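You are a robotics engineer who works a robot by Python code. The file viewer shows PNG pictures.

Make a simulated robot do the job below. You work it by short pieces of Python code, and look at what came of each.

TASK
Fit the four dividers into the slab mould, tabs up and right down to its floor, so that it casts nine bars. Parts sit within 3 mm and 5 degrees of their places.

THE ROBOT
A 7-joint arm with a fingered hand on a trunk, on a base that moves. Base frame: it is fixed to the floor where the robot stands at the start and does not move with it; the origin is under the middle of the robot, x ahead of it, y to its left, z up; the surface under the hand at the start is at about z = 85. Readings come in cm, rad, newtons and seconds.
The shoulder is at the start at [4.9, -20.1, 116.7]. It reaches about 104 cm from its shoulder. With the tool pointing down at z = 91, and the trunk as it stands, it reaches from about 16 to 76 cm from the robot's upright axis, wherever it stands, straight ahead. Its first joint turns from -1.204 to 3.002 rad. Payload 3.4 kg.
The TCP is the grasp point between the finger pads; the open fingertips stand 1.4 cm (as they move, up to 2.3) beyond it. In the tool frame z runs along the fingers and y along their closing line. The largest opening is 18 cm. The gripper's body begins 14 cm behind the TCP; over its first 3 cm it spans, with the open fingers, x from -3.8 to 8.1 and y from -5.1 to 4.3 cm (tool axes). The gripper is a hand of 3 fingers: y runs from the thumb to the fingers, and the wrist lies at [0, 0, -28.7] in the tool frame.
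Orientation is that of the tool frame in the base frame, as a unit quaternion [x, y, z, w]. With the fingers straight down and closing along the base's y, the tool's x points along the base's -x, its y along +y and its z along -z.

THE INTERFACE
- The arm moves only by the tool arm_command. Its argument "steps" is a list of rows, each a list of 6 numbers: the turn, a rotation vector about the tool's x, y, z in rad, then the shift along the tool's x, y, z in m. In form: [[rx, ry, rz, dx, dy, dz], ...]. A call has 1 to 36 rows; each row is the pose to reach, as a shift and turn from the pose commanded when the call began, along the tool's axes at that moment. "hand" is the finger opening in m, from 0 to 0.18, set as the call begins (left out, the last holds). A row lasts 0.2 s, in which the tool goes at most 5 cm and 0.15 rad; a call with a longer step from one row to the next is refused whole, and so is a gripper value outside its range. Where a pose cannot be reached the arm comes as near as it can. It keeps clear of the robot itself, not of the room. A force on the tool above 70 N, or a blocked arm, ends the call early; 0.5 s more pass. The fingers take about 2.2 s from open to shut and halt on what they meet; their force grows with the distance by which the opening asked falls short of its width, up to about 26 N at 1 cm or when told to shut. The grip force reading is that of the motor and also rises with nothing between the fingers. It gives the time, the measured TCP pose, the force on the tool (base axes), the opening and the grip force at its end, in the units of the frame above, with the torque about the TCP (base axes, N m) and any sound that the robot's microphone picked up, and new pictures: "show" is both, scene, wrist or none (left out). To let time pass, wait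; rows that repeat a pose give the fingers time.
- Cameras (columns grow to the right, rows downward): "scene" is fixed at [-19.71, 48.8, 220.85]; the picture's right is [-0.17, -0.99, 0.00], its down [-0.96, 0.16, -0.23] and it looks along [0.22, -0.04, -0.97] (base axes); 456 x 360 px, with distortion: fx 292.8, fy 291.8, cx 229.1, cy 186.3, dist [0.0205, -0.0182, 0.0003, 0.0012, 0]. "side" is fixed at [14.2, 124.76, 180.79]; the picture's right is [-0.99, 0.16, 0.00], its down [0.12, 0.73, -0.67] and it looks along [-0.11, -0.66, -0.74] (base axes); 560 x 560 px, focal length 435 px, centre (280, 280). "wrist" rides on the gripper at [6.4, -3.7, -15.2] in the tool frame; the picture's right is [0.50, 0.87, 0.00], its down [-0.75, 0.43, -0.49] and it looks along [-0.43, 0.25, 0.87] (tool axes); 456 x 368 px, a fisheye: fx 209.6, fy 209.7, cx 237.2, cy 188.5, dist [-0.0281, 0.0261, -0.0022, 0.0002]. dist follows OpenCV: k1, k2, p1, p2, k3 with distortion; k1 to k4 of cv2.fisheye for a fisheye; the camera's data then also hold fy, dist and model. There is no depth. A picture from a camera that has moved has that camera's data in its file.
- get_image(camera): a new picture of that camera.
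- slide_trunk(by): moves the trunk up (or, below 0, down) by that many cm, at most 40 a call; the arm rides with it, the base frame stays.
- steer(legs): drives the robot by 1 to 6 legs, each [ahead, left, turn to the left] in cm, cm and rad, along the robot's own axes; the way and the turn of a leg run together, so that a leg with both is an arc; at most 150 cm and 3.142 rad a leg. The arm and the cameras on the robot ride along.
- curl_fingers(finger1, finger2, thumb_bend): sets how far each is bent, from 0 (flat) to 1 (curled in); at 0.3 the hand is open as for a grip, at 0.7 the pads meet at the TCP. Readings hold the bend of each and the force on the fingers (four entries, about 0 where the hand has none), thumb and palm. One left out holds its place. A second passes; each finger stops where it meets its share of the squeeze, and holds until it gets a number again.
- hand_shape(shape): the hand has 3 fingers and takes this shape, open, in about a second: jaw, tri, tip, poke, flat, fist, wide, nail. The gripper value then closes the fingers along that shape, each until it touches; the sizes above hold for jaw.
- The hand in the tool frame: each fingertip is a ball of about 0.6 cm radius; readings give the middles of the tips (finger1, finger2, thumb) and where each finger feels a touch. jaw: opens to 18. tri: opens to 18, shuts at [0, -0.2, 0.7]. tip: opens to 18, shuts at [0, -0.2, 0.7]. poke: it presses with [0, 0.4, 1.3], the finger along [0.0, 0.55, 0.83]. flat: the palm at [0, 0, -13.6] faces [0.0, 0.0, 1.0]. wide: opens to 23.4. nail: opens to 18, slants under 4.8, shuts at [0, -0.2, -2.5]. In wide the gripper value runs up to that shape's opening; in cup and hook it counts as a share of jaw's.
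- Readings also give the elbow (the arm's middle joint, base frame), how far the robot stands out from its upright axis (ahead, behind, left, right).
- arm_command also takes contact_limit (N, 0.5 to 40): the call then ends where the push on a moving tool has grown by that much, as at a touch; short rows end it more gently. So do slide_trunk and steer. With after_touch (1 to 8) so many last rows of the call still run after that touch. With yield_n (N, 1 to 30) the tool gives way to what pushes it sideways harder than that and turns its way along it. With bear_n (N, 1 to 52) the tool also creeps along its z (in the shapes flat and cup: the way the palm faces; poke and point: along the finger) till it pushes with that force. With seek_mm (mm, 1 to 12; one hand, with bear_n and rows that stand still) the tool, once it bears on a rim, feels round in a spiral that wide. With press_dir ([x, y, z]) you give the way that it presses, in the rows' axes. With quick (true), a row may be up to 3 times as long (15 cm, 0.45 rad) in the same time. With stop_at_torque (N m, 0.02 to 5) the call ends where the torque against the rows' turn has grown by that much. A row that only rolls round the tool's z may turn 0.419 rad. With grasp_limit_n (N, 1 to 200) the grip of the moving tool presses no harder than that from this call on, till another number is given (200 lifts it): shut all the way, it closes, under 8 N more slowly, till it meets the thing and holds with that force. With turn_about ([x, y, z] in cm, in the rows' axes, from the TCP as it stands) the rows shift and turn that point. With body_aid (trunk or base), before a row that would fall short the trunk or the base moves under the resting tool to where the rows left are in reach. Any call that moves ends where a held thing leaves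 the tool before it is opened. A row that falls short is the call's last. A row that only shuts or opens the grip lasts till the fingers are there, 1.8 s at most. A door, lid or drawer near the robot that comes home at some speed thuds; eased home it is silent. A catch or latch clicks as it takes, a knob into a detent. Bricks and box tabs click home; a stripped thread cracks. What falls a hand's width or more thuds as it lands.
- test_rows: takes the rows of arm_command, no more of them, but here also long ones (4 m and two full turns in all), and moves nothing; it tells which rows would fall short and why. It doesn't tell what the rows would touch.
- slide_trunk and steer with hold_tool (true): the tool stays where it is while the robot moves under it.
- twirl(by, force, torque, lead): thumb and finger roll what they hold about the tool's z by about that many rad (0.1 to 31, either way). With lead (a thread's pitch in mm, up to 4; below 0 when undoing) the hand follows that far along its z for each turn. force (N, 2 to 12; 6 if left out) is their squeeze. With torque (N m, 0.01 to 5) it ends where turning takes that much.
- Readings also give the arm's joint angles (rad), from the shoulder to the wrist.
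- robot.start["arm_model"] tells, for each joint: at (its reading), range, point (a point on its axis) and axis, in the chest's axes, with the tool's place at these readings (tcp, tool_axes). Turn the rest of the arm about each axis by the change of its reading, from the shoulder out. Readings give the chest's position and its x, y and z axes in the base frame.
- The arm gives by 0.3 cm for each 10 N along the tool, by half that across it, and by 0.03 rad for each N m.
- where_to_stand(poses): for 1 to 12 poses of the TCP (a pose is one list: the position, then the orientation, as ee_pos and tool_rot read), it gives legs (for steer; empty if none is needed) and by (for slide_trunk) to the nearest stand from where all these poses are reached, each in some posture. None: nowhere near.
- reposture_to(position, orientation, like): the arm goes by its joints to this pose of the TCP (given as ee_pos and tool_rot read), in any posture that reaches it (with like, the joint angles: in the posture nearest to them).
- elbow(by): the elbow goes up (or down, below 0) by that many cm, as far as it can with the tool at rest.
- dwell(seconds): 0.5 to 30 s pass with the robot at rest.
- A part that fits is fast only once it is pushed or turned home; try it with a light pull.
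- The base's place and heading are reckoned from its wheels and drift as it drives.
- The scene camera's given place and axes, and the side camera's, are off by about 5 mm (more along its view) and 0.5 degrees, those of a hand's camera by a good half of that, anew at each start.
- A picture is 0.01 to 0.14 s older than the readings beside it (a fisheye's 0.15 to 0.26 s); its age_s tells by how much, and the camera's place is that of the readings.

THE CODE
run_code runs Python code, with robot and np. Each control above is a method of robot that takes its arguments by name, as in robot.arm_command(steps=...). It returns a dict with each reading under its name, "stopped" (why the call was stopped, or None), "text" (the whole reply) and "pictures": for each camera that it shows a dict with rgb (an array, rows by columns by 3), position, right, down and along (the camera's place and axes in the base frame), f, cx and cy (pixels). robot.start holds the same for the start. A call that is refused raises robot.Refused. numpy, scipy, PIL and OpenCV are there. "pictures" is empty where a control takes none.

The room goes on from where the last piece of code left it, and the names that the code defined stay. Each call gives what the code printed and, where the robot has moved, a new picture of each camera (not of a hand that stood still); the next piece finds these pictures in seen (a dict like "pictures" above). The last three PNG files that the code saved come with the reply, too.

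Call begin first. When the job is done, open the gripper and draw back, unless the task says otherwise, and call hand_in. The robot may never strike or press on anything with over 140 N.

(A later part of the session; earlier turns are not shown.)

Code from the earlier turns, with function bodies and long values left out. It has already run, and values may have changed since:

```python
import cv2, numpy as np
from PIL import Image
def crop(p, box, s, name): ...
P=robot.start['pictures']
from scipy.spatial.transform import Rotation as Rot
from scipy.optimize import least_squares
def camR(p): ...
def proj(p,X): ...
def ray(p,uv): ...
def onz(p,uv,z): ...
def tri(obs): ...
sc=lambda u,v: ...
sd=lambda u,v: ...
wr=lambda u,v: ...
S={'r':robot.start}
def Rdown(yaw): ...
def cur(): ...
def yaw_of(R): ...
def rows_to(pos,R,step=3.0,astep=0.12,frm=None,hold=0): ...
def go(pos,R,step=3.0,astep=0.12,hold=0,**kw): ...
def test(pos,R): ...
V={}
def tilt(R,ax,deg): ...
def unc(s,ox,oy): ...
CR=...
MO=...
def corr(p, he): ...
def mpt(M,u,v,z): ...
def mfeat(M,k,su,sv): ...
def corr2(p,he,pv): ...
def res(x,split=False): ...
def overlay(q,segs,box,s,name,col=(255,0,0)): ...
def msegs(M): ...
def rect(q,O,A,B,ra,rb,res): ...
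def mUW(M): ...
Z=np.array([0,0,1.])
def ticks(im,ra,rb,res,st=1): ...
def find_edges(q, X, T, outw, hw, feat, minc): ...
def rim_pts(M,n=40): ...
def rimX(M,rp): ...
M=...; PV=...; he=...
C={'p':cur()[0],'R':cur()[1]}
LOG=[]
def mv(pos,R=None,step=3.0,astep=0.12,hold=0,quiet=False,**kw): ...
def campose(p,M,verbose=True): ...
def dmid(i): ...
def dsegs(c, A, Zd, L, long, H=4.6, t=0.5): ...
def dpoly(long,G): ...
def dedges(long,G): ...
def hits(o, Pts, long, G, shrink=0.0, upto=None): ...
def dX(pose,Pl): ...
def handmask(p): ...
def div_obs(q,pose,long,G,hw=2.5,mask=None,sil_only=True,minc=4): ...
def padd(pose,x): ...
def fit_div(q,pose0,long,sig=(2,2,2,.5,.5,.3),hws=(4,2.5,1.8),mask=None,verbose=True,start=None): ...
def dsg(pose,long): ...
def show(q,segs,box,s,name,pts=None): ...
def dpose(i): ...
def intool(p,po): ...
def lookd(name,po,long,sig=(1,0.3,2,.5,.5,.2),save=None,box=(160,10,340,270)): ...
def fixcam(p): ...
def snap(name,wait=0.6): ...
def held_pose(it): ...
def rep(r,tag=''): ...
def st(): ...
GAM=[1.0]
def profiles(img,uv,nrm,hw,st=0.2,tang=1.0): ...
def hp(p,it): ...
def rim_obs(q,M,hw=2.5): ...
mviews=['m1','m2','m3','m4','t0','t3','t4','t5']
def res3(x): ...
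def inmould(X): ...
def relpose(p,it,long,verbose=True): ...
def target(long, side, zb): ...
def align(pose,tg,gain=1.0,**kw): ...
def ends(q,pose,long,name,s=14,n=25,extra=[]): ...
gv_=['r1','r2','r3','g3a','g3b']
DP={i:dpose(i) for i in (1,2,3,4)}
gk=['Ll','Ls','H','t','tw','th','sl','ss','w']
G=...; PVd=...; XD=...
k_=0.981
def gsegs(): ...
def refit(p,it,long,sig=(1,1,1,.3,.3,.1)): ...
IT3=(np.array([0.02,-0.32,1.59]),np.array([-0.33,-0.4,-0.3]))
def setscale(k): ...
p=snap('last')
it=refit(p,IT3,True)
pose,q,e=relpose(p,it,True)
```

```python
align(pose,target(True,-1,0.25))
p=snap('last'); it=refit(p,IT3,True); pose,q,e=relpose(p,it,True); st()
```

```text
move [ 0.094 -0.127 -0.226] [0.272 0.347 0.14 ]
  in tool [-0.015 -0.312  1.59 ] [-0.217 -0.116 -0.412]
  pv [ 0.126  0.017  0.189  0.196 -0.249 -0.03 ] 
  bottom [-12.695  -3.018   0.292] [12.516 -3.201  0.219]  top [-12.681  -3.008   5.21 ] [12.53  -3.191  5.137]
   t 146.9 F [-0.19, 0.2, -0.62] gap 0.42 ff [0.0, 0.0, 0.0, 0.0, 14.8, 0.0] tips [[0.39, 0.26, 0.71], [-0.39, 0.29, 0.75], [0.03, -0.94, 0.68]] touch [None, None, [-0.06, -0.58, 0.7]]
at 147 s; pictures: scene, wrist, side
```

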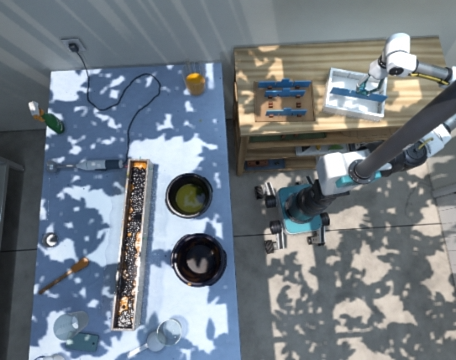

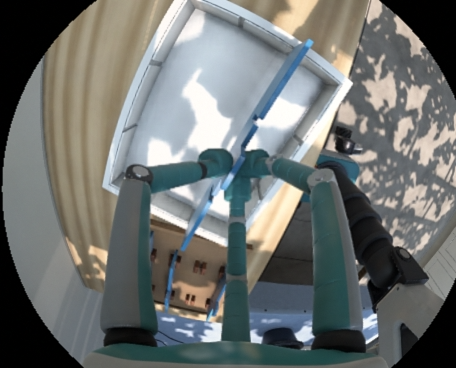

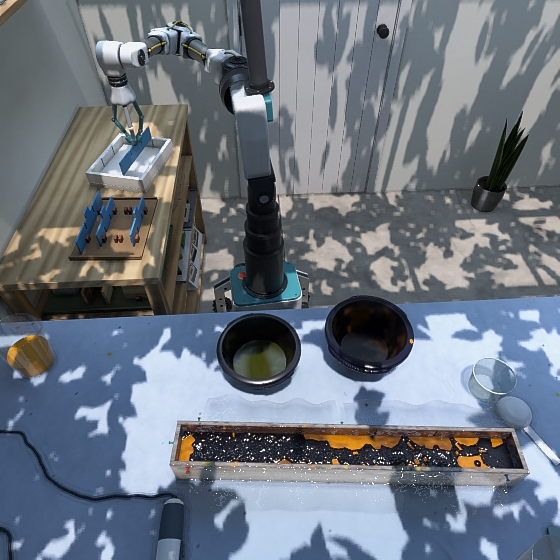

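```python
def path(poses,**kw):
    rows=[]
    for pos,R in poses:
        d=C['R'].inv().apply(np.array(pos)-C['p']); rows.append([float(x) for x in np.r_[(C['R'].inv()*R).as_rotvec(),d/100]])
    r=robot.arm_command(steps=rows,**kw); S['r']=r; LOG.append(r['text'])
    if r['stopped']: print('STOPPED',r['stopped']); C['p'],C['R']=cur()
    else: C['p'],C['R']=np.array(poses[-1][0],float),poses[-1][1]
    return r
def approach(pos,R,up=1.2):
    pos=np.array(pos,float); Ry=Rot.from_euler('z',-0.8,degrees=True)*R
    return path([(C['p']+[0,0,up/2],C['R']),(pos+[0,0,up],Ry),(pos+[0,0,up],Ry),(pos+[0,0,up],R),(pos+[0,0,up],R)]+[(pos+[0,0,up*f],R) for f in (.8,.6,.4,.25,.1,0)])
def align(pose,tg,rot=True,gain=1.0):
    dR=tg[1]*pose[1].inv(); pv=campose(V['last'],M,False); ct=C['p']+pv[3:]
    if not rot: dR=Rot.from_rotvec(dR.as_rotvec()*[0,0,1])
    bot=lambda P_:dX(P_,[0,0,-G['H']])
    new=bot(tg)+dR.apply(ct-bot(pose)); d=new-ct
    print('  move',d,np.degrees(dR.as_rotvec()))
    return approach(C['p']+gain*d,Rot.from_rotvec(gain*dR.as_rotvec())*C['R'])
approach(C['p'],C['R'])
p=snap('last'); it=refit(p,IT3,True); pose,q,e=relpose(p,it,True)
for k in range(2):
    align(pose,target(True,-1,0.25),rot=False)
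    p=snap('last'); it=refit(p,IT3,True); pose,q,e=relpose(p,it,True)
print(M['gv']); st(); ends(q,pose,True,'a.png',extra=gsegs())
```

```text
in tool [-0.016 -0.313  1.593] [-0.186 -0.087 -0.416]
  pv [ 0.219  0.022 -0.238  0.09  -0.209 -0.036] 
  bottom [-12.69   -3.226   0.27 ] [12.522 -3.223  0.222]  top [-12.681  -3.215   5.189] [12.531 -3.213  5.141]
  move [0.051 0.071 0.004] [ 0.    -0.     0.006]
  in tool [-0.016 -0.311  1.598] [-0.175 -0.143 -0.415]
  pv [ 0.263 -0.379 -0.238  0.111 -0.277 -0.024] 
  bottom [-12.636  -3.119   0.23 ] [12.575 -3.119  0.286]  top [-12.647  -3.141   5.148] [12.564 -3.14   5.205]
  move [-0.067  0.058 -0.008] [-0.     0.     0.002]
  in tool [-0.016 -0.314  1.591] [-0.197 -0.063 -0.443]
  pv [ 0.355 -0.259 -0.185  0.136 -0.157 -0.063] 
  bottom [-12.487  -3.219   0.198] [12.725 -3.254  0.238]  top [-12.495  -3.226   5.116] [12.717 -3.261  5.157]
3.2026499999999998
   t 156.3 F [0.15, 0.27, -0.8] gap 0.42 ff [0.0, 0.0, 0.1, 0.0, 14.6, 0.1] tips [[0.39, 0.26, 0.71], [-0.39, 0.29, 0.75], [0.03, -0.94, 0.68]] touch [None, None, [-0.02, -0.58, 0.71]]
at 156 s; pictures: scene, wrist, side, a.png
```

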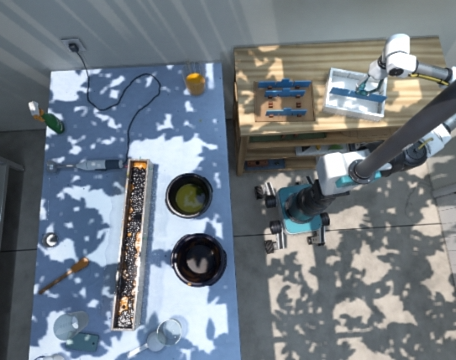

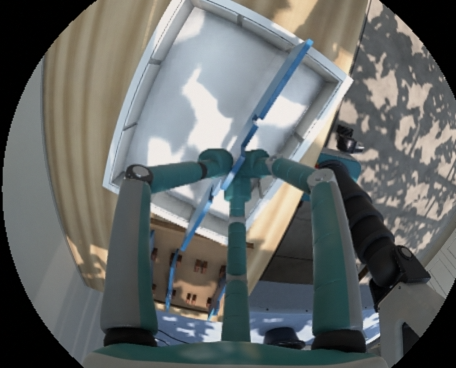

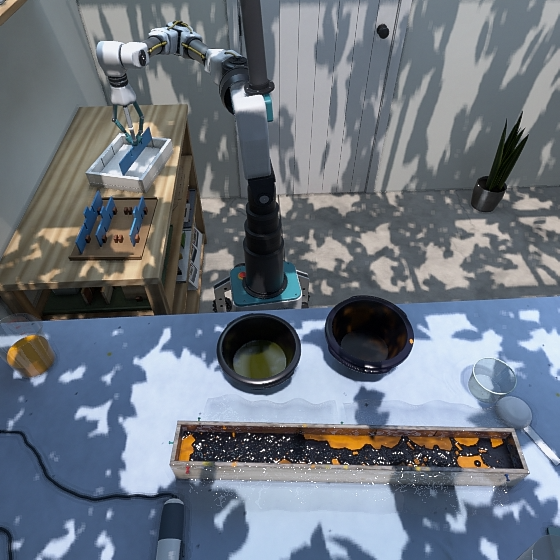

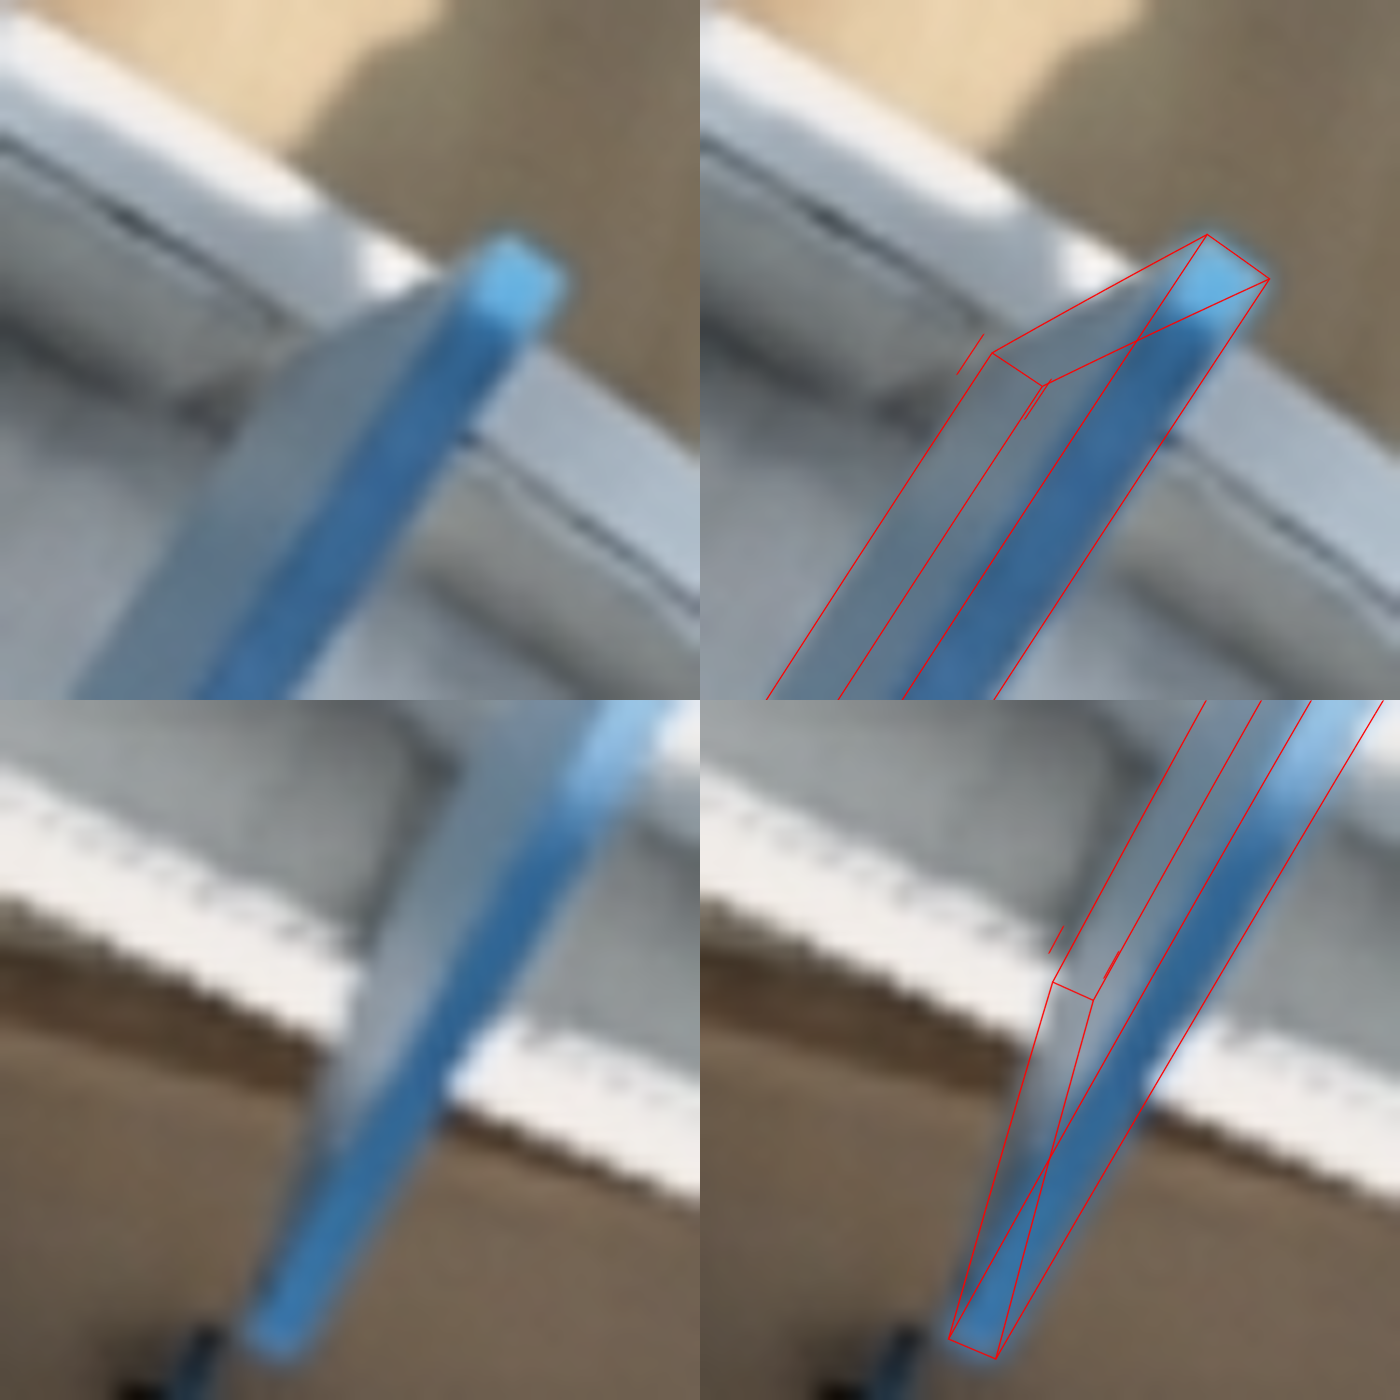

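```python
U,W=mUW(M)
def look(long,IT0,save=True):
    p=snap('last'); it=refit(p,IT0,long); pose,q,e=relpose(p,it,long); r=S['r']; print('  F',r.get('mean force'),'T',r['wrist_torque'],'ff',r['finger forces'])
    if save: ends(q,pose,long,'a.png',extra=gsegs())
    return it,pose
mv(C['p']-0.08*U+[0,0,-0.6],step=0.15,quiet=True,contact_limit=3)
it,pose=look(True,IT3)
```

```text
in tool [-0.017 -0.328  1.581] [ 0.362 -0.108 -0.465]
  pv [ 0.303 -0.241 -0.207  0.051 -0.272 -0.111] 
  bottom [-12.706  -3.196  -0.438] [12.506 -3.232 -0.403]  top [-12.713  -3.251   4.48 ] [12.499 -3.286  4.515]
  F [0.0, 0.13, -0.76] T [0.02, -0.03, -0.03] ff [0.0, 0.0, 0.0, 0.1, 14.9, 0.0]
at 158 s; pictures: scene, wrist, side, a.png
```

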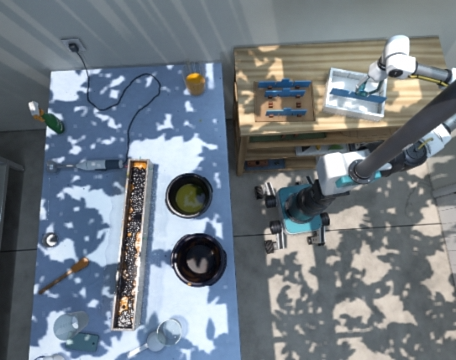

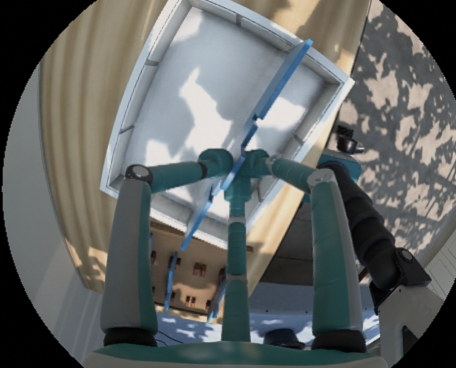

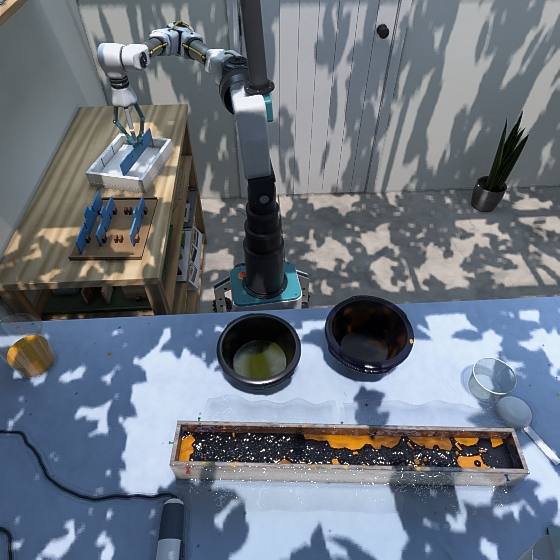

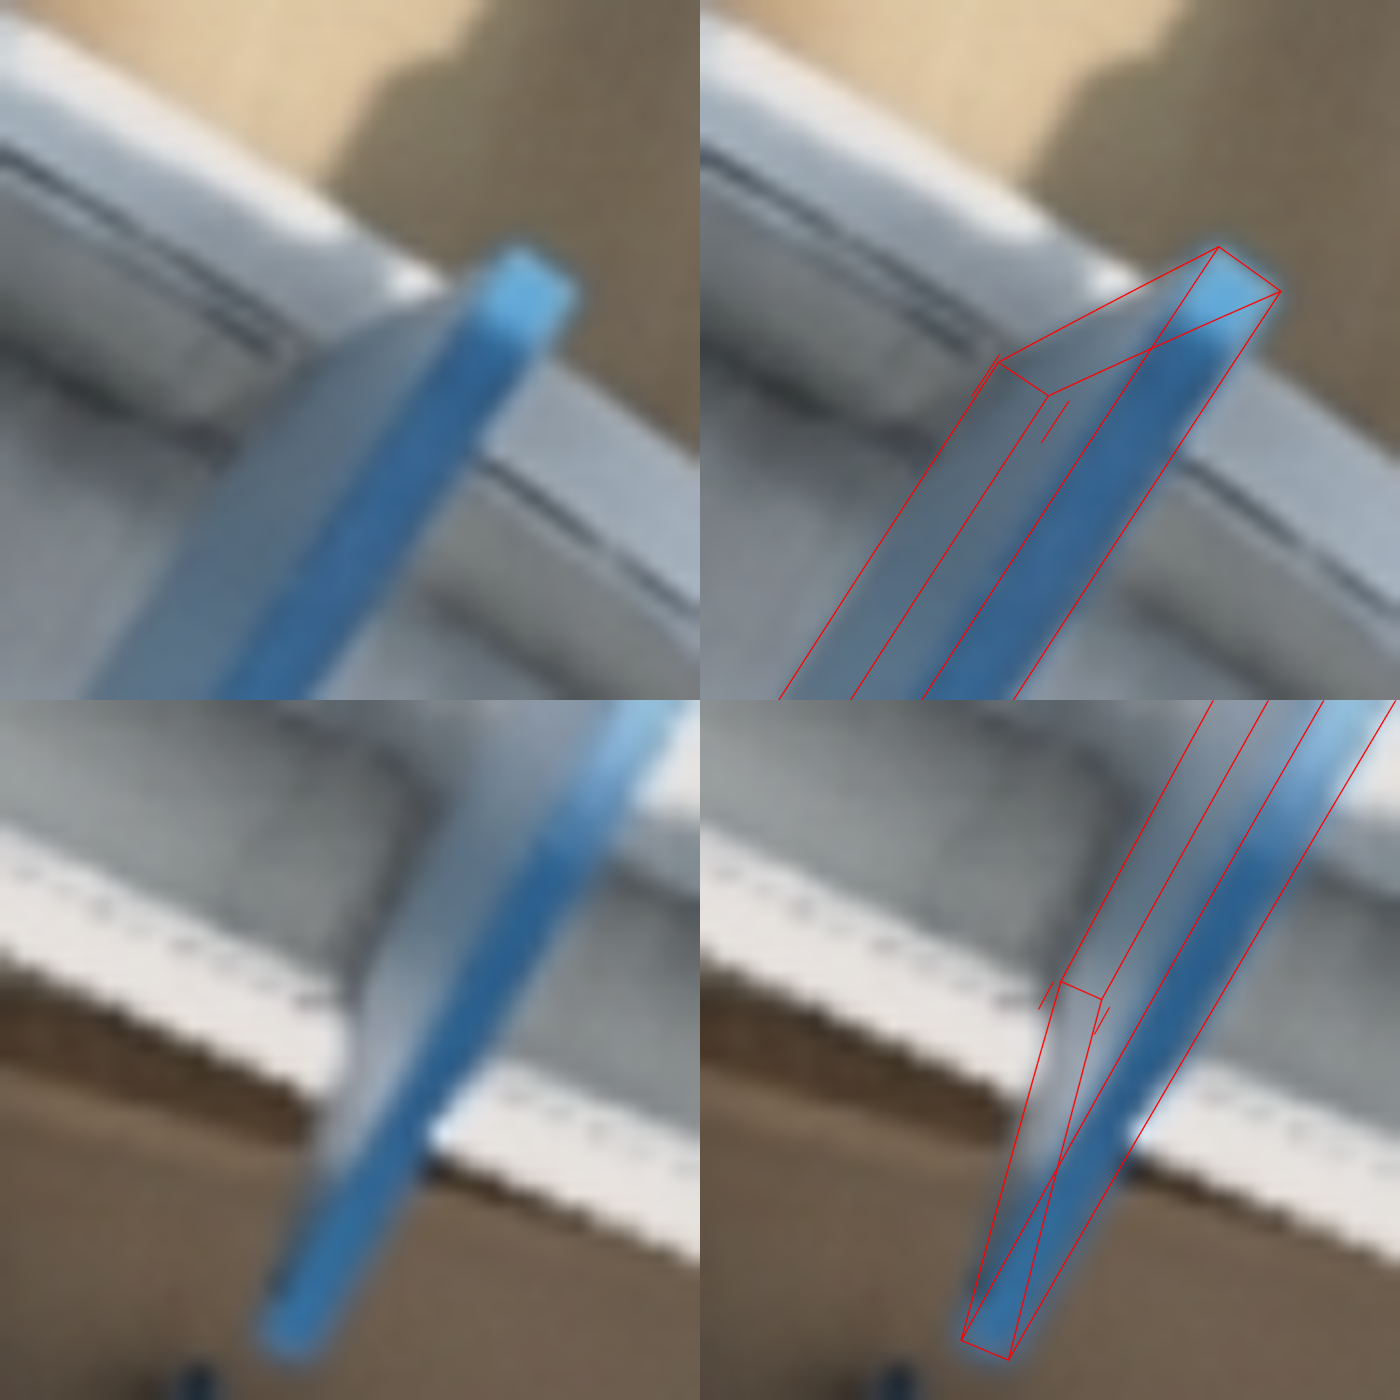

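```python
r=mv(C['p']+0.04*U+0.03*W+[0,0,-1.5],step=0.2,contact_limit=3)
it,pose=look(True,IT3,False)
if not r['stopped']:
    r=mv(C['p']+[0,0,-1.5],step=0.2,contact_limit=3)
    it,pose=look(True,IT3,False)
crop(V['last'],(90,0,400,300),4,'a.png')
```

```text
t 160.2 pos [ 43.04 -24.4   96.02] F [-0.4, -0.1, -0.6] T [0.02, 0.0, 0.0] gap 0.42 gf 14.1 ff [0.0, 0.0, 0.0, 0.0, 14.8, 0.1] stop None []
  in tool [-0.013 -0.332  1.553] [ 0.332  0.316 -0.482]
  pv [ 0.254 -0.269 -0.217  0.037 -0.197  0.078] 
  bottom [-12.645  -3.198  -1.618] [12.567 -3.235 -1.786]  top [-12.612  -3.254   3.3  ] [12.599 -3.291  3.133]
  F [-0.18, 0.06, -0.37] T [0.03, 0.0, -0.01] ff [0.0, 0.0, 0.1, 0.1, 14.8, 0.0]
 t 162.9 pos [ 43.01 -24.42  94.47] F [0.1, -1.3, -0.2] T [0.01, -0.01, -0.02] gap 0.42 gf 14.0 ff [0.0, 0.0, 0.1, 0.1, 14.7, 0.0] stop None []
  in tool [-0.04  -0.321  1.587] [-1.757 -0.18  -0.47 ]
  pv [ 0.184 -0.251 -0.247  0.109 -0.223  0.059] 
  bottom [-12.582  -3.32   -3.266] [12.63  -3.339 -3.243]  top [-12.586  -3.198   1.651] [12.626 -3.217  1.674]
  F [0.06, -0.73, -0.34] T [-0.02, -0.03, -0.01] ff [0.0, 0.1, 0.1, 0.1, 14.6, 0.1]
at 163 s; pictures: scene, wrist, side, a.png
```

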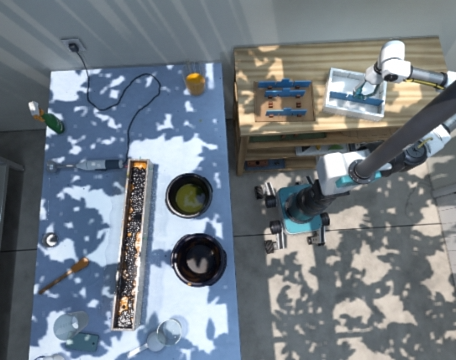

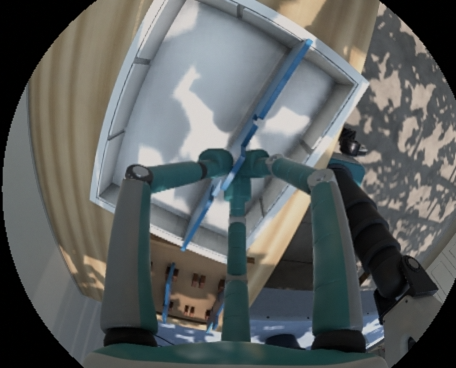

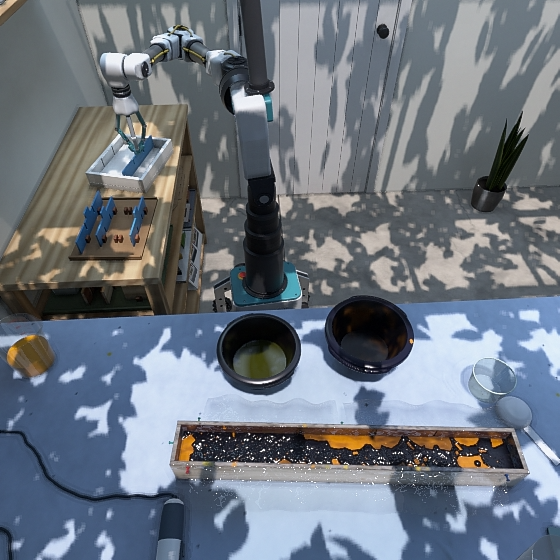

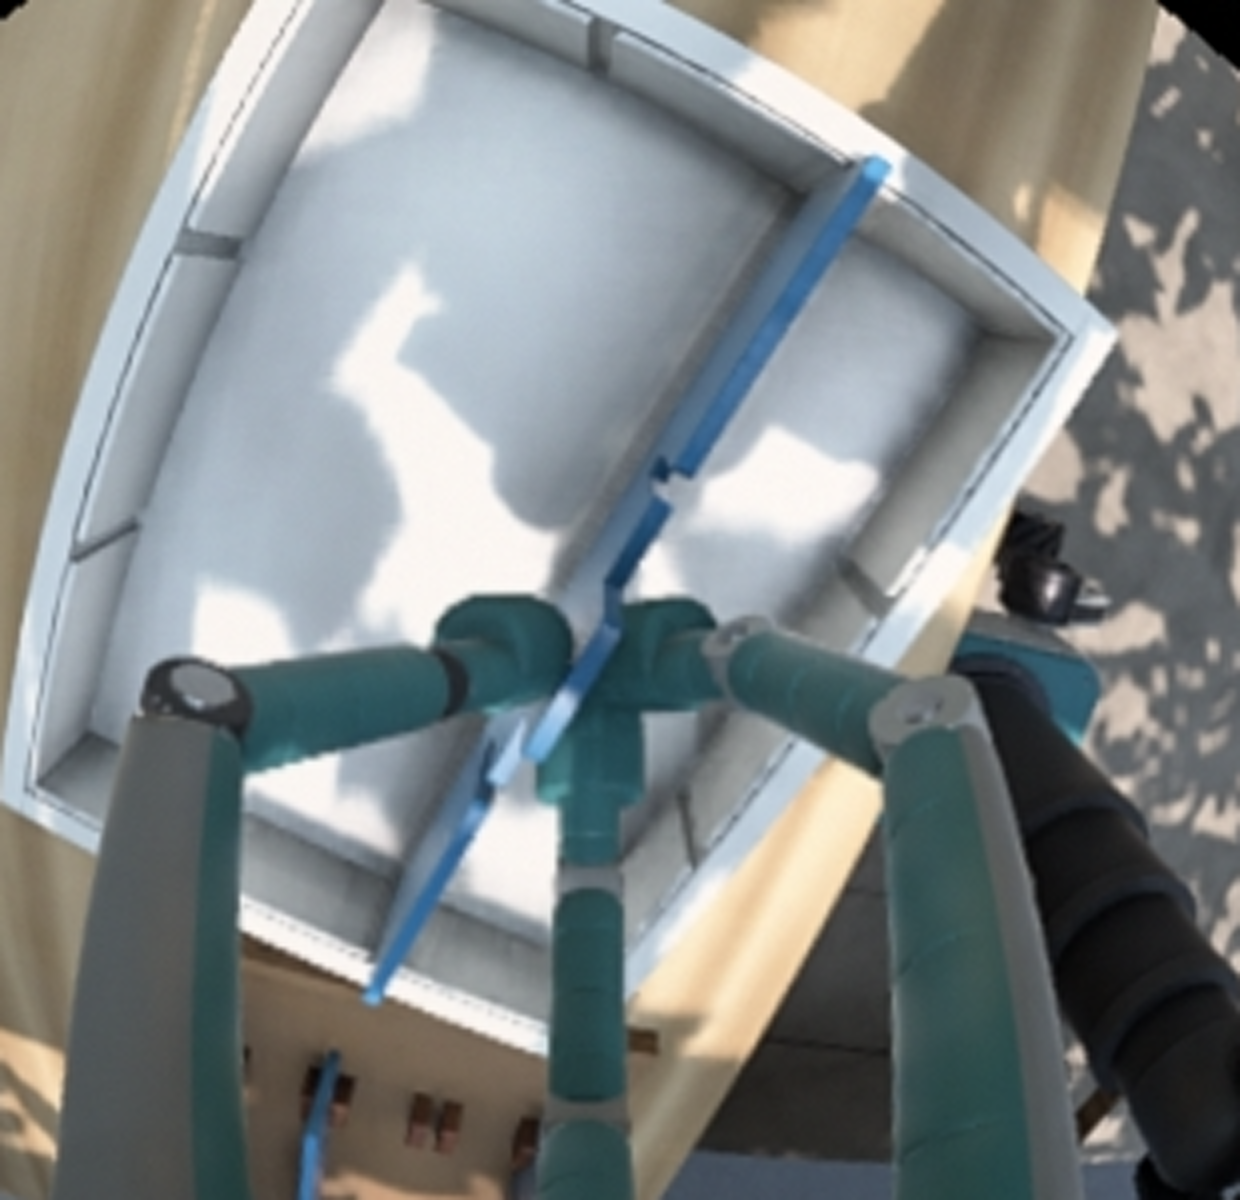

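```python
r=mv(C['p']+[0,0,-2.2],step=0.12,contact_limit=4); print(r['text'])
it,pose=look(True,IT3,False)
crop(V['last'],(90,0,400,300),4,'a.png')
crop(robot.get_image(camera='side')['pictures']['side'],(75,115,185,205),10,'b.png')
```

```text
t 165.6 pos [ 43.07 -24.35  93.94] F [-1.2, -1.5, -0.3] T [0.01, 0.03, -0.01] gap 0.48 gf 13.6 ff [0.0, 0.0, 0.1, 0.0, 15.2, 0.0] stop stopped in row 8: the force on the tool changed by as much as was asked; the commanded pose now lies on the row's line, as far along as the tool got []
STOPPED: stopped in row 8: the force on the tool changed by as much as was asked; the commanded pose now lies on the row's line, as far along as the tool got
time: 165.6
ee_pos: [43.07, -24.35, 93.94]
tool_rot: [-0.564, 0.826, -0.002, -0.001]
contact_force: [-1.2, -1.5, -0.3]
wrist_torque: [0.01, 0.03, -0.01]
finger_gap: 0.48
gripper_force: 13.6
shape: jaw
bend: [0.7, 0.71, 0.68]
finger forces: [0.0, 0.0, 0.1, 0.0, 15.2, 0.0]
fingertips: [[0.39, 0.26, 0.71], [-0.43, 0.44, 0.6], [0.01, -0.92, 0.6]]
touch: [-, -, [-0.07, -0.44, 0.65]]
joint angles: [1.607, 1.161, -1.4, 2.414, 1.656, -1.682, -1.515]
elbow: [22.78, -53.9, 118.74]
joints allow a turn about the tool's z of: [4.538, -1.396]
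trunk travel left (down, up): [-29.8, 24.4]
robot x, y, heading: [0.08, 0.15, -0.0]
stands out: [49.6, 25.6, 23.8, 61.7]
chest position: [2.34, -0.67, 119.15]
chest axes: [[0.9971, 0.0004, -0.0762], [0.0, 1.0, 0.0057], [0.0762, -0.0056, 0.9971]]
stopped in row 8: the force on the tool changed by as much as was asked; the commanded pose now lies on the row's line, as far along as the tool got
  in tool [-0.012 -0.312  1.559] [-1.76  -0.119 -0.509]
  pv [-0.045 -0.2    0.024  0.175 -0.106 -0.044] 
  bottom [-12.581  -3.337  -3.817] [12.63  -3.347 -3.847]  top [-12.575  -3.214   1.1  ] [12.637 -3.224  1.07 ]
  F [-0.85, -2.31, 0.86] T [-0.02, 0.02, 0.03] ff [0.0, 0.1, 0.1, 0.1, 15.4, 0.0]
at 166 s; pictures: scene, wrist, side, a.png, b.png
```

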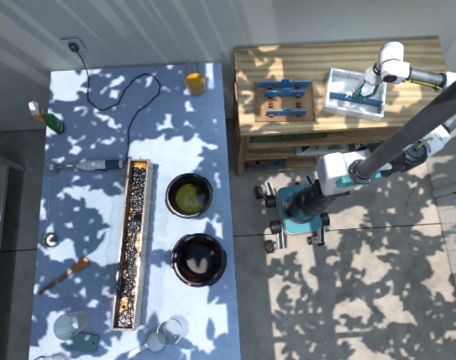

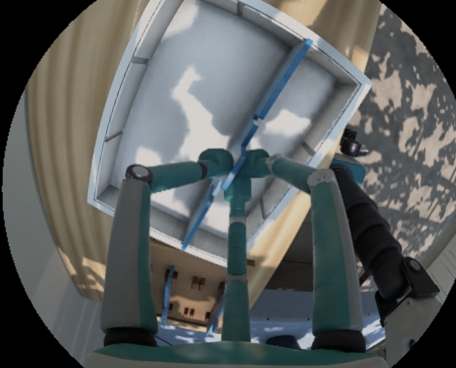

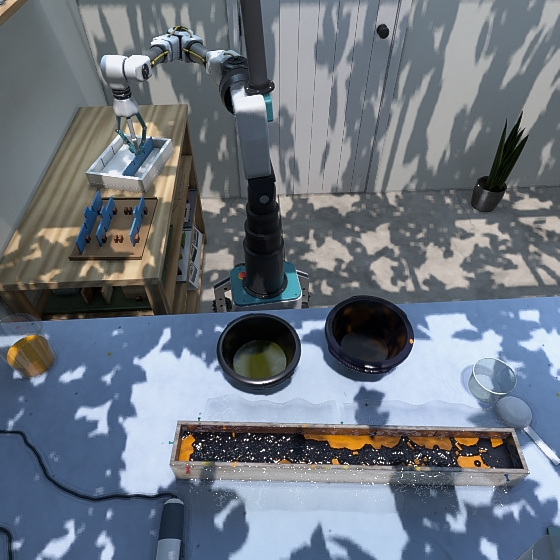

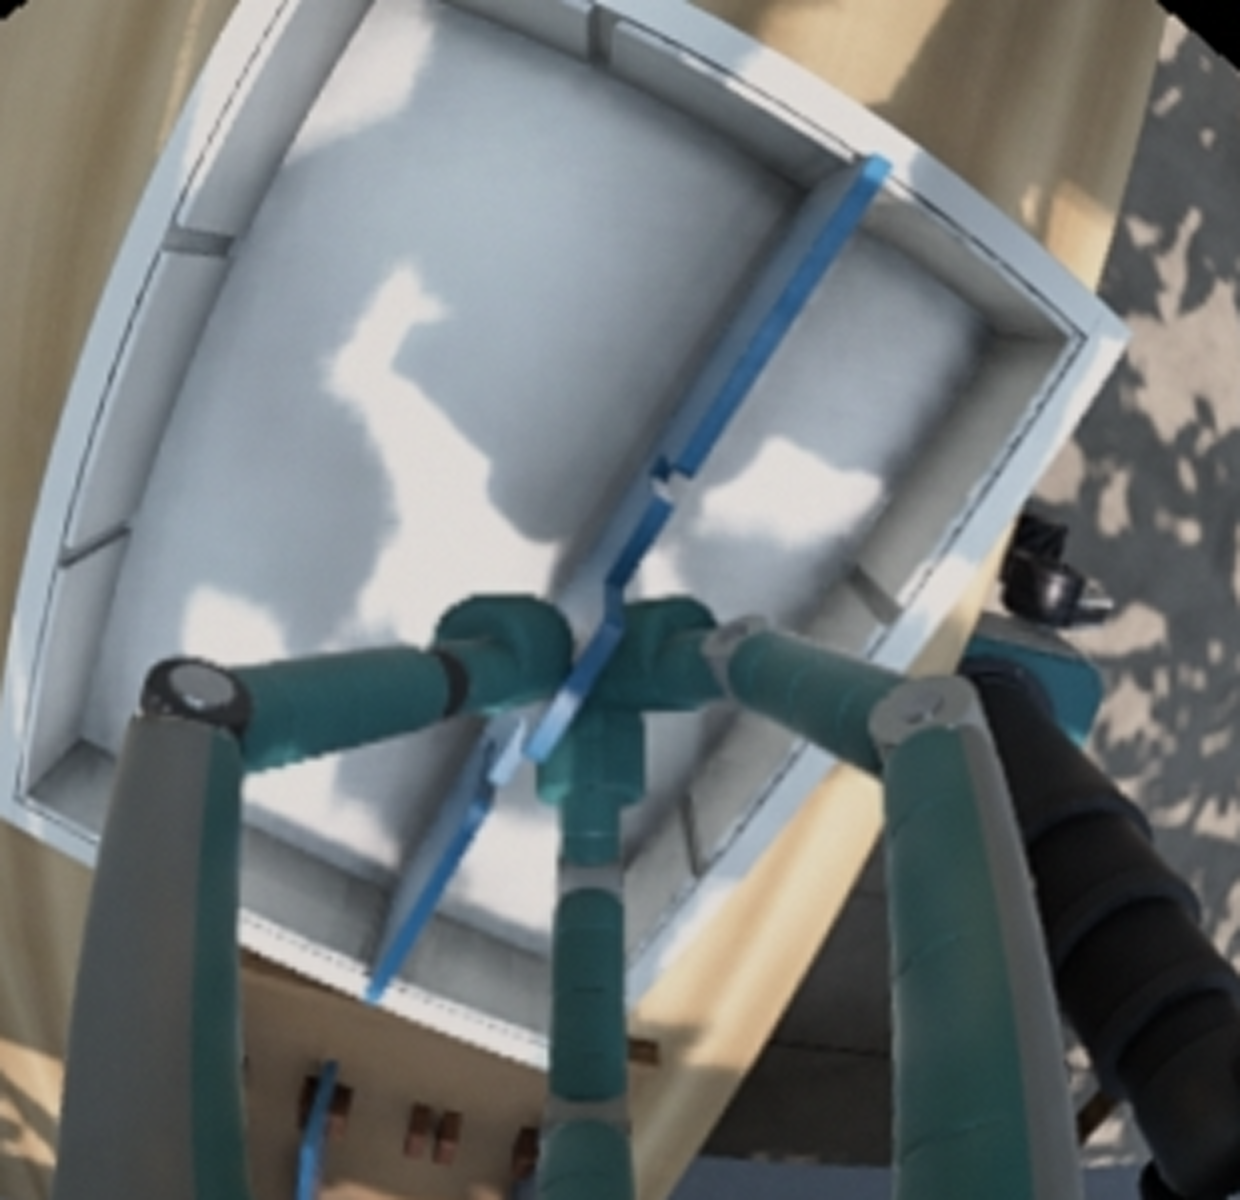

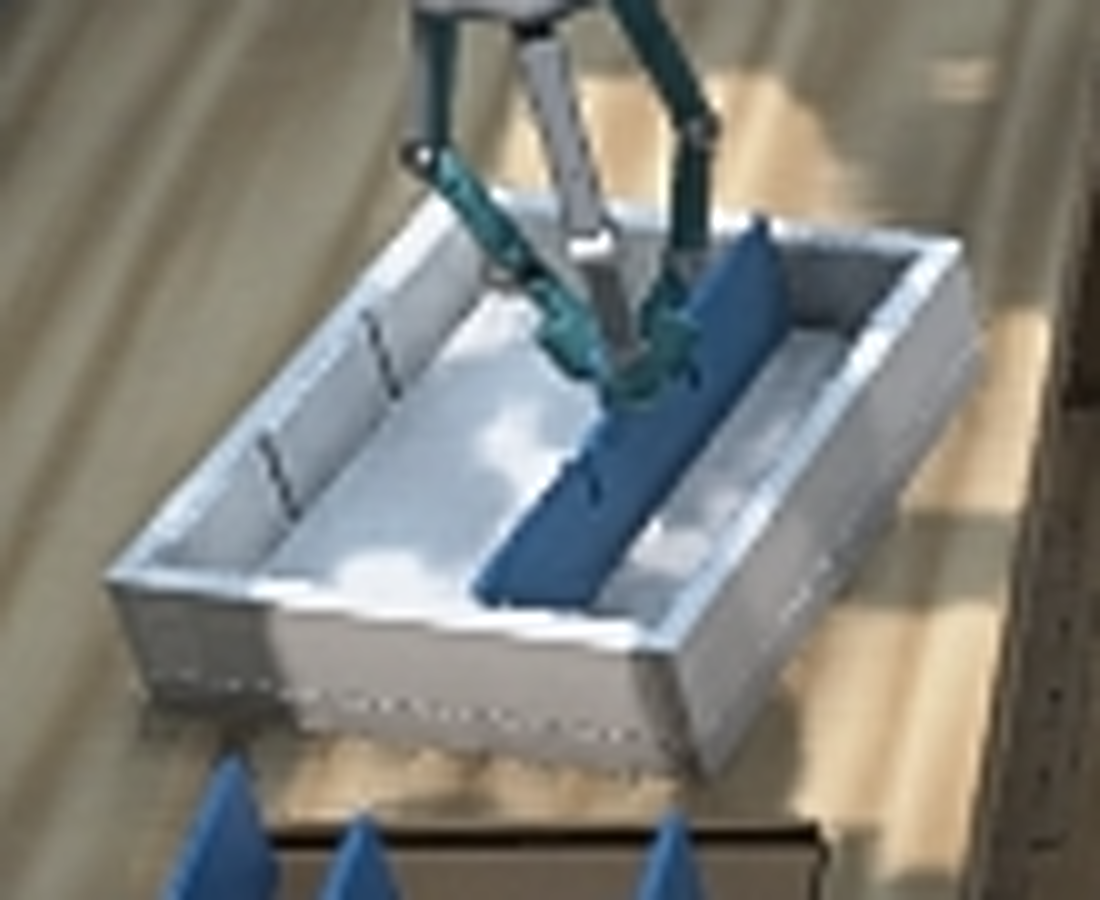

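```python
Qm={n:corr2(V[n],he,campose(V[n],M,False)) for n in ('m1','m2','m3','m4')}
for c in ((1,1),(1,-1),(-1,1),(-1,-1)):
    ob=[(Qm[n],np.array(CR[n](*o[3:]))) for n in Qm for o in MO[n] if o[0]=='F' and o[1:3]==c]
    X,rs=tri(ob); print(c,inmould(X),rs)
qs=P['side']; a_=mpt(M,M['A'],0,M['zr'])
Image.fromarray(ticks(rect(qs,a_,W,-Z,(-14,14),(-2,9),0.025),(-14,14),(-2,9),0.025)).save('a.png')
for k in range(3):
    r=mv(C['p']-0.04*U*(k==0)+[0,0,-0.15],step=0.05,hold=3,contact_limit=10)
    it,pose=look(True,IT3,False)
    if r['stopped'] or S['r']['mean force'][2]>6: break
```

```text
(1, 1) [12.764  9.468 -4.157] [array([ 0.3, -0.3]), array([-1. , -0.1]), array([-0.1, -0.6])]
(1, -1) [12.453 -9.427 -4.197] [array([0.1, 0.5]), array([-0.6, -0.6]), array([-0.9,  0.5])]
(-1, 1) [-12.337   9.263  -3.689] [array([-0.4, -0.3]), array([0.3, 0.8]), array([-0.3,  0.3]), array([-0.1,  0.9])]
(-1, -1) [-12.27   -8.918  -3.683] [array([0.1, 0.5]), array([-1. , -0.8]), array([-0.7,  0.2]), array([ 0.4, -0.5])]
 t 167.8 pos [ 43.08 -24.37  93.91] F [-0.76, -1.55, 2.67] T [0.01, 0.01, -0.02] gap 0.48 gf 14.1 ff [0.0, 0.0, 0.1, 0.0, 15.4, 0.0] stop None []
  in tool [-0.034 -0.295  1.595] [-1.847 -0.326 -0.44 ]
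  pv [-0.015 -0.258  0.055  0.196 -0.091  0.085] 
  bottom [-12.555  -3.351  -3.93 ] [12.657 -3.344 -3.848]  top [-12.571  -3.224   0.987] [12.641 -3.217  1.069]
  F [-0.8, -1.4, 2.9] T [0.02, 0.0, 0.01] ff [0.1, 0.0, 0.0, 0.0, 15.4, 0.0]
 t 170.0 pos [ 43.08 -24.49  93.83] F [-0.36, -1.39, 7.33] T [-0.02, -0.01, -0.02] gap 0.49 gf 14.3 ff [0.0, 0.0, 0.1, 0.1, 16.0, 0.1] stop None []
  in tool [-0.031 -0.3    1.544] [-1.649 -0.183 -0.453]
  pv [-0.064 -0.407  0.008  0.162 -0.074  0.191] 
  bottom [-12.566  -3.357  -3.892] [12.646 -3.336 -3.87 ]  top [-12.57   -3.261   1.025] [12.642 -3.24   1.047]
  F [-0.27, -1.06, 6.89] T [-0.02, 0.0, -0.02] ff [0.0, 0.1, 0.0, 0.0, 16.0, 0.1]
at 171 s; pictures: scene, wrist, side, a.png
```

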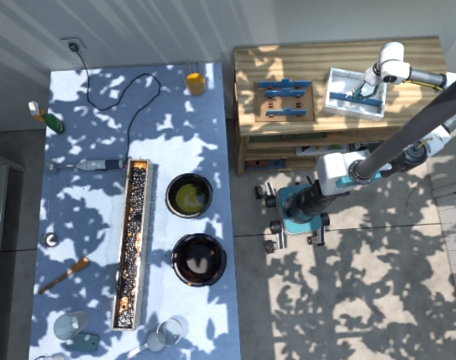

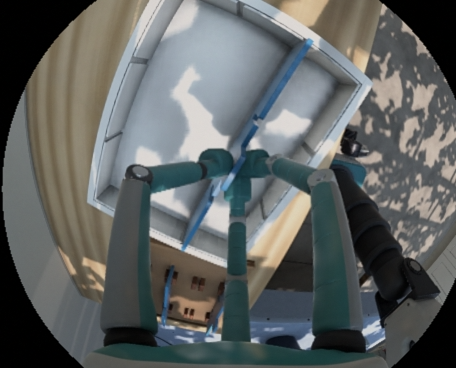

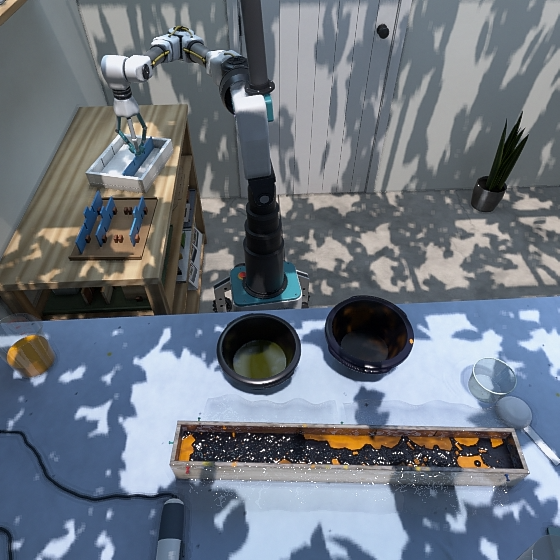

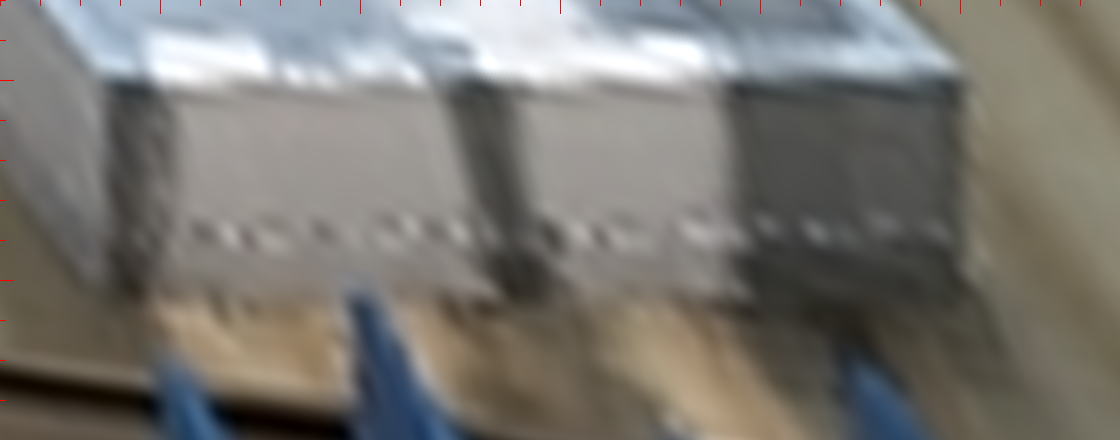

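```python
mv(C['p']+[0,0,0.22],step=0.1,quiet=True)
mv(C['p'],hold=3,hand=0.035)
mv(C['p']+[0,0,3],step=0.6,contact_limit=4)
mv(C['p']+[0,0,4],step=1.5,hand=0.04)
p=snap('d3in'); pv=campose(p,M); q=corr2(p,he,pv)
po,e=fit_div(q,target(True,-1,-3.88),True,sig=(1,1,1,.3,.3,.3),mask=handmask(p),hws=(3,2))
print([inmould(dX(po,[sx*12.6,0,0])) for sx in (1,-1)])
show(q,dsg(po,True),(130,0,370,260),5,'a.png')
```

```text
t 173.3 pos [ 43.12 -24.41  93.83] F [-0.04, -0.02, 0.68] T [0.02, -0.03, -0.04] gap 3.65 gf 0.0 ff [0.0, 0.0, 0.0, 0.1, 0.0, 0.0] stop None []
 t 175.0 pos [ 43.27 -24.39  96.74] F [-0.1, -0.3, -0.2] T [-0.02, 0.01, 0.0] gap 3.65 gf 0.0 ff [0.0, 0.0, 0.1, 0.0, 0.1, 0.0] stop None []
 t 176.1 pos [ 43.   -24.41 100.9 ] F [0.2, -0.2, -0.3] T [0.01, -0.03, -0.02] gap 4.05 gf 0.0 ff [0.0, 0.0, 0.0, 0.0, 0.0, 0.1] stop None []
  n 111 rms 0.37 cam-meas [ 0.208 -0.146  0.07   0.105 -0.123 -0.072] meas-cmd [0. 0. 0.] [0. 0. 0.]
  div n 195 rms 0.43 d [-0.797  0.891 -0.014  0.041 -0.032  0.125]
[array([-12.639,  -3.239,   0.968]), array([12.558, -3.23 ,  1.36 ])]
at 177 s; pictures: scene, wrist, side, a.png
```

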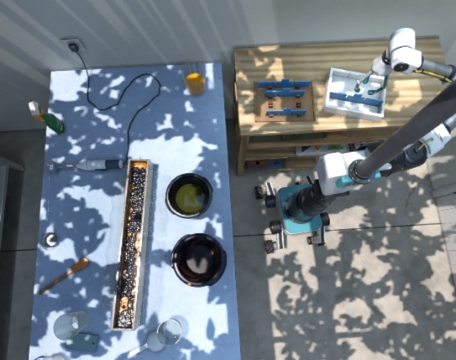

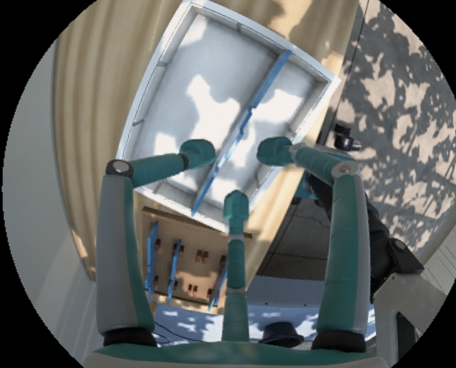

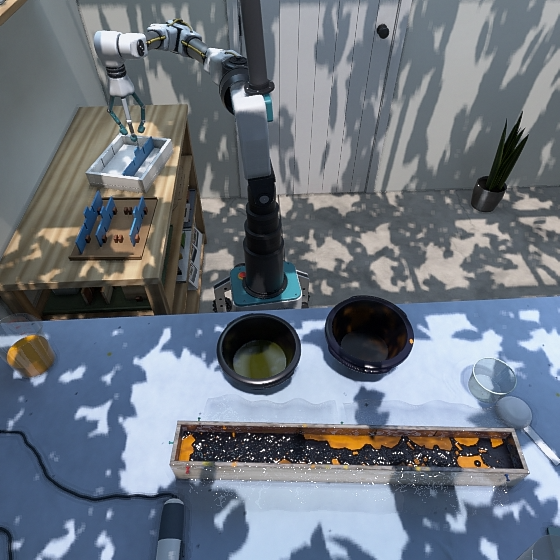

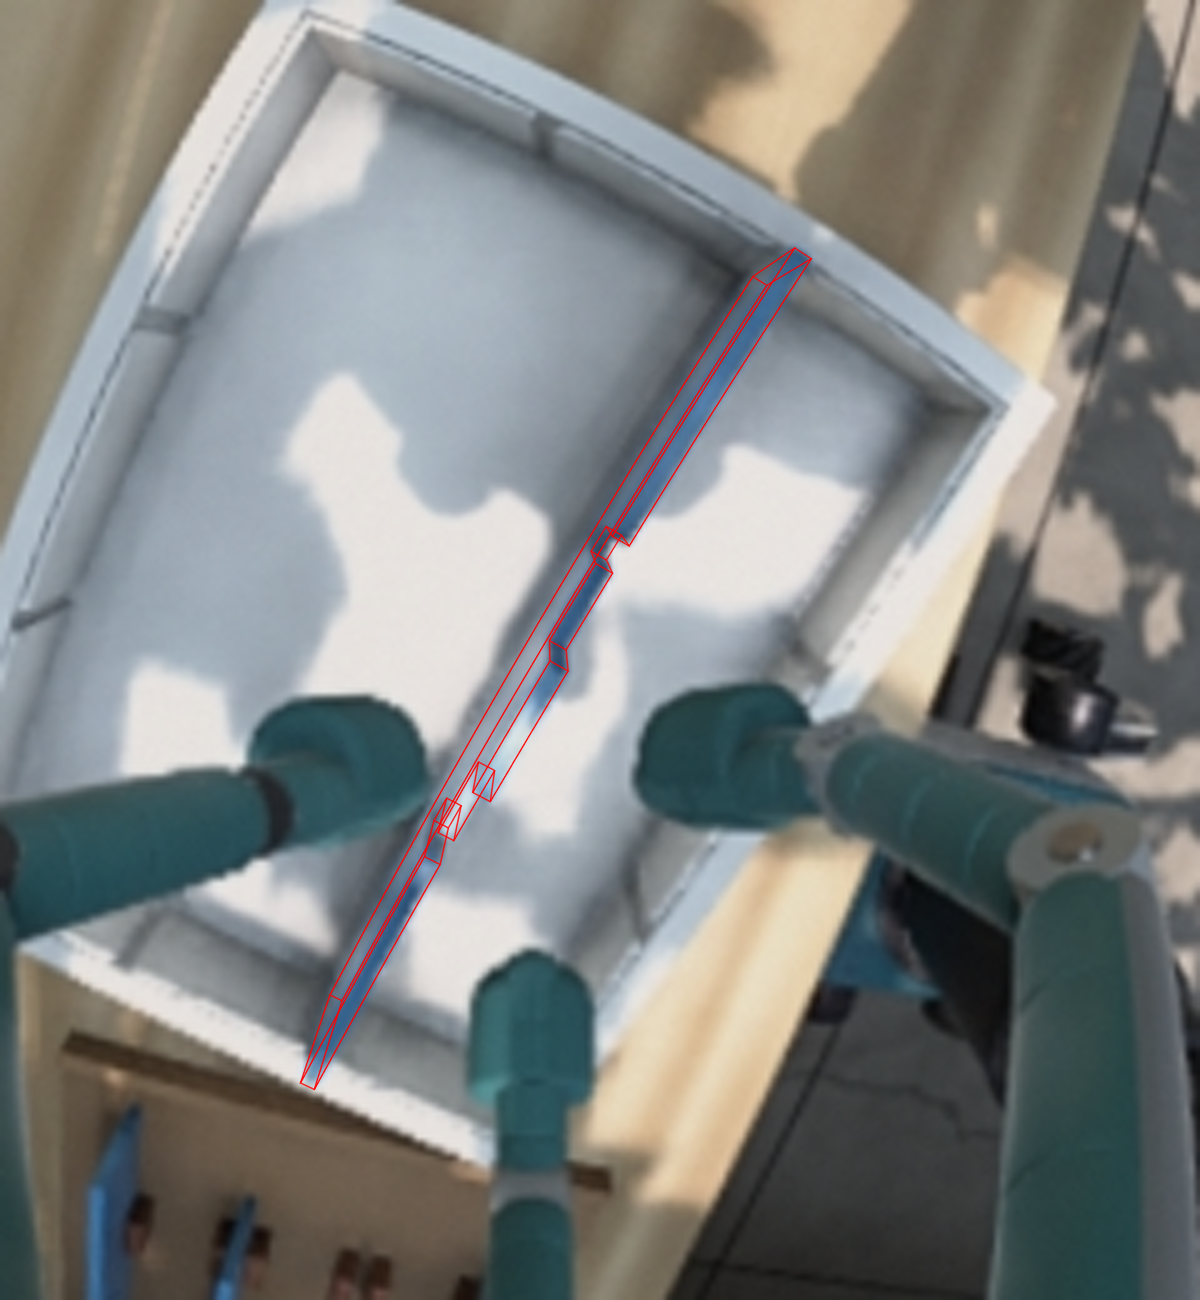

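```python
def pregrasp(i):
    po=padd(DP[i],XD[i]); R=Rdown(81.55); ty=R.apply([0,1,0]); g=po[0]+0.25*ty
    mv((g[0],g[1],101),R,step=2.5,quiet=True,hand=0.04)
    mv((g[0],g[1],96.0),R,step=1.2,quiet=True)
    p,po=lookd('pg',po,i%2==1,sig=(1,0.3,2,.5,.5,.2)); it=intool(p,po)
    d=R.apply(it[0]-[0,-0.28,1.55]); R=R*Rot.from_euler('z',it[1][2],degrees=True)
    mv(C['p']+d*[1,1,0],R,quiet=True)
    mv(C['p']+d*[0,0,1],step=0.5,contact_limit=5)
    p,po=lookd('pg',po,i%2==1,sig=(1,0.3,2,.5,.5,.2),save='a.png'); return p,po
mv(C['p']+[0,0,1],quiet=True)
p,po=pregrasp(1)
```

```text
div n 229 rms 0.2 d [-8.017  0.072 -0.366  0.144  0.266  0.094]
pg ee [57.201  7.568 96.   ] cmd [57.201  7.568 96.   ] in tool [ 0.145 -0.516  4.659] [-7.968 -0.073  0.384]
 t 185.0 pos [57.38  7.47 92.8 ] F [-0.1, 0.2, -0.4] T [-0.01, 0.03, -0.02] gap 4.05 gf 0.1 ff [0.0, 0.1, 0.0, 0.0, 0.1, 0.1] stop None []
  div n 275 rms 0.25 d [-2.123  0.465  0.06  -0.079 -0.016 -0.168]
pg ee [57.413  7.39  92.891] cmd [57.413  7.39  92.891] in tool [-0.081 -0.241  1.715] [-10.092  -0.514  -0.028]
at 186 s; pictures: scene, wrist, side, a.png
```

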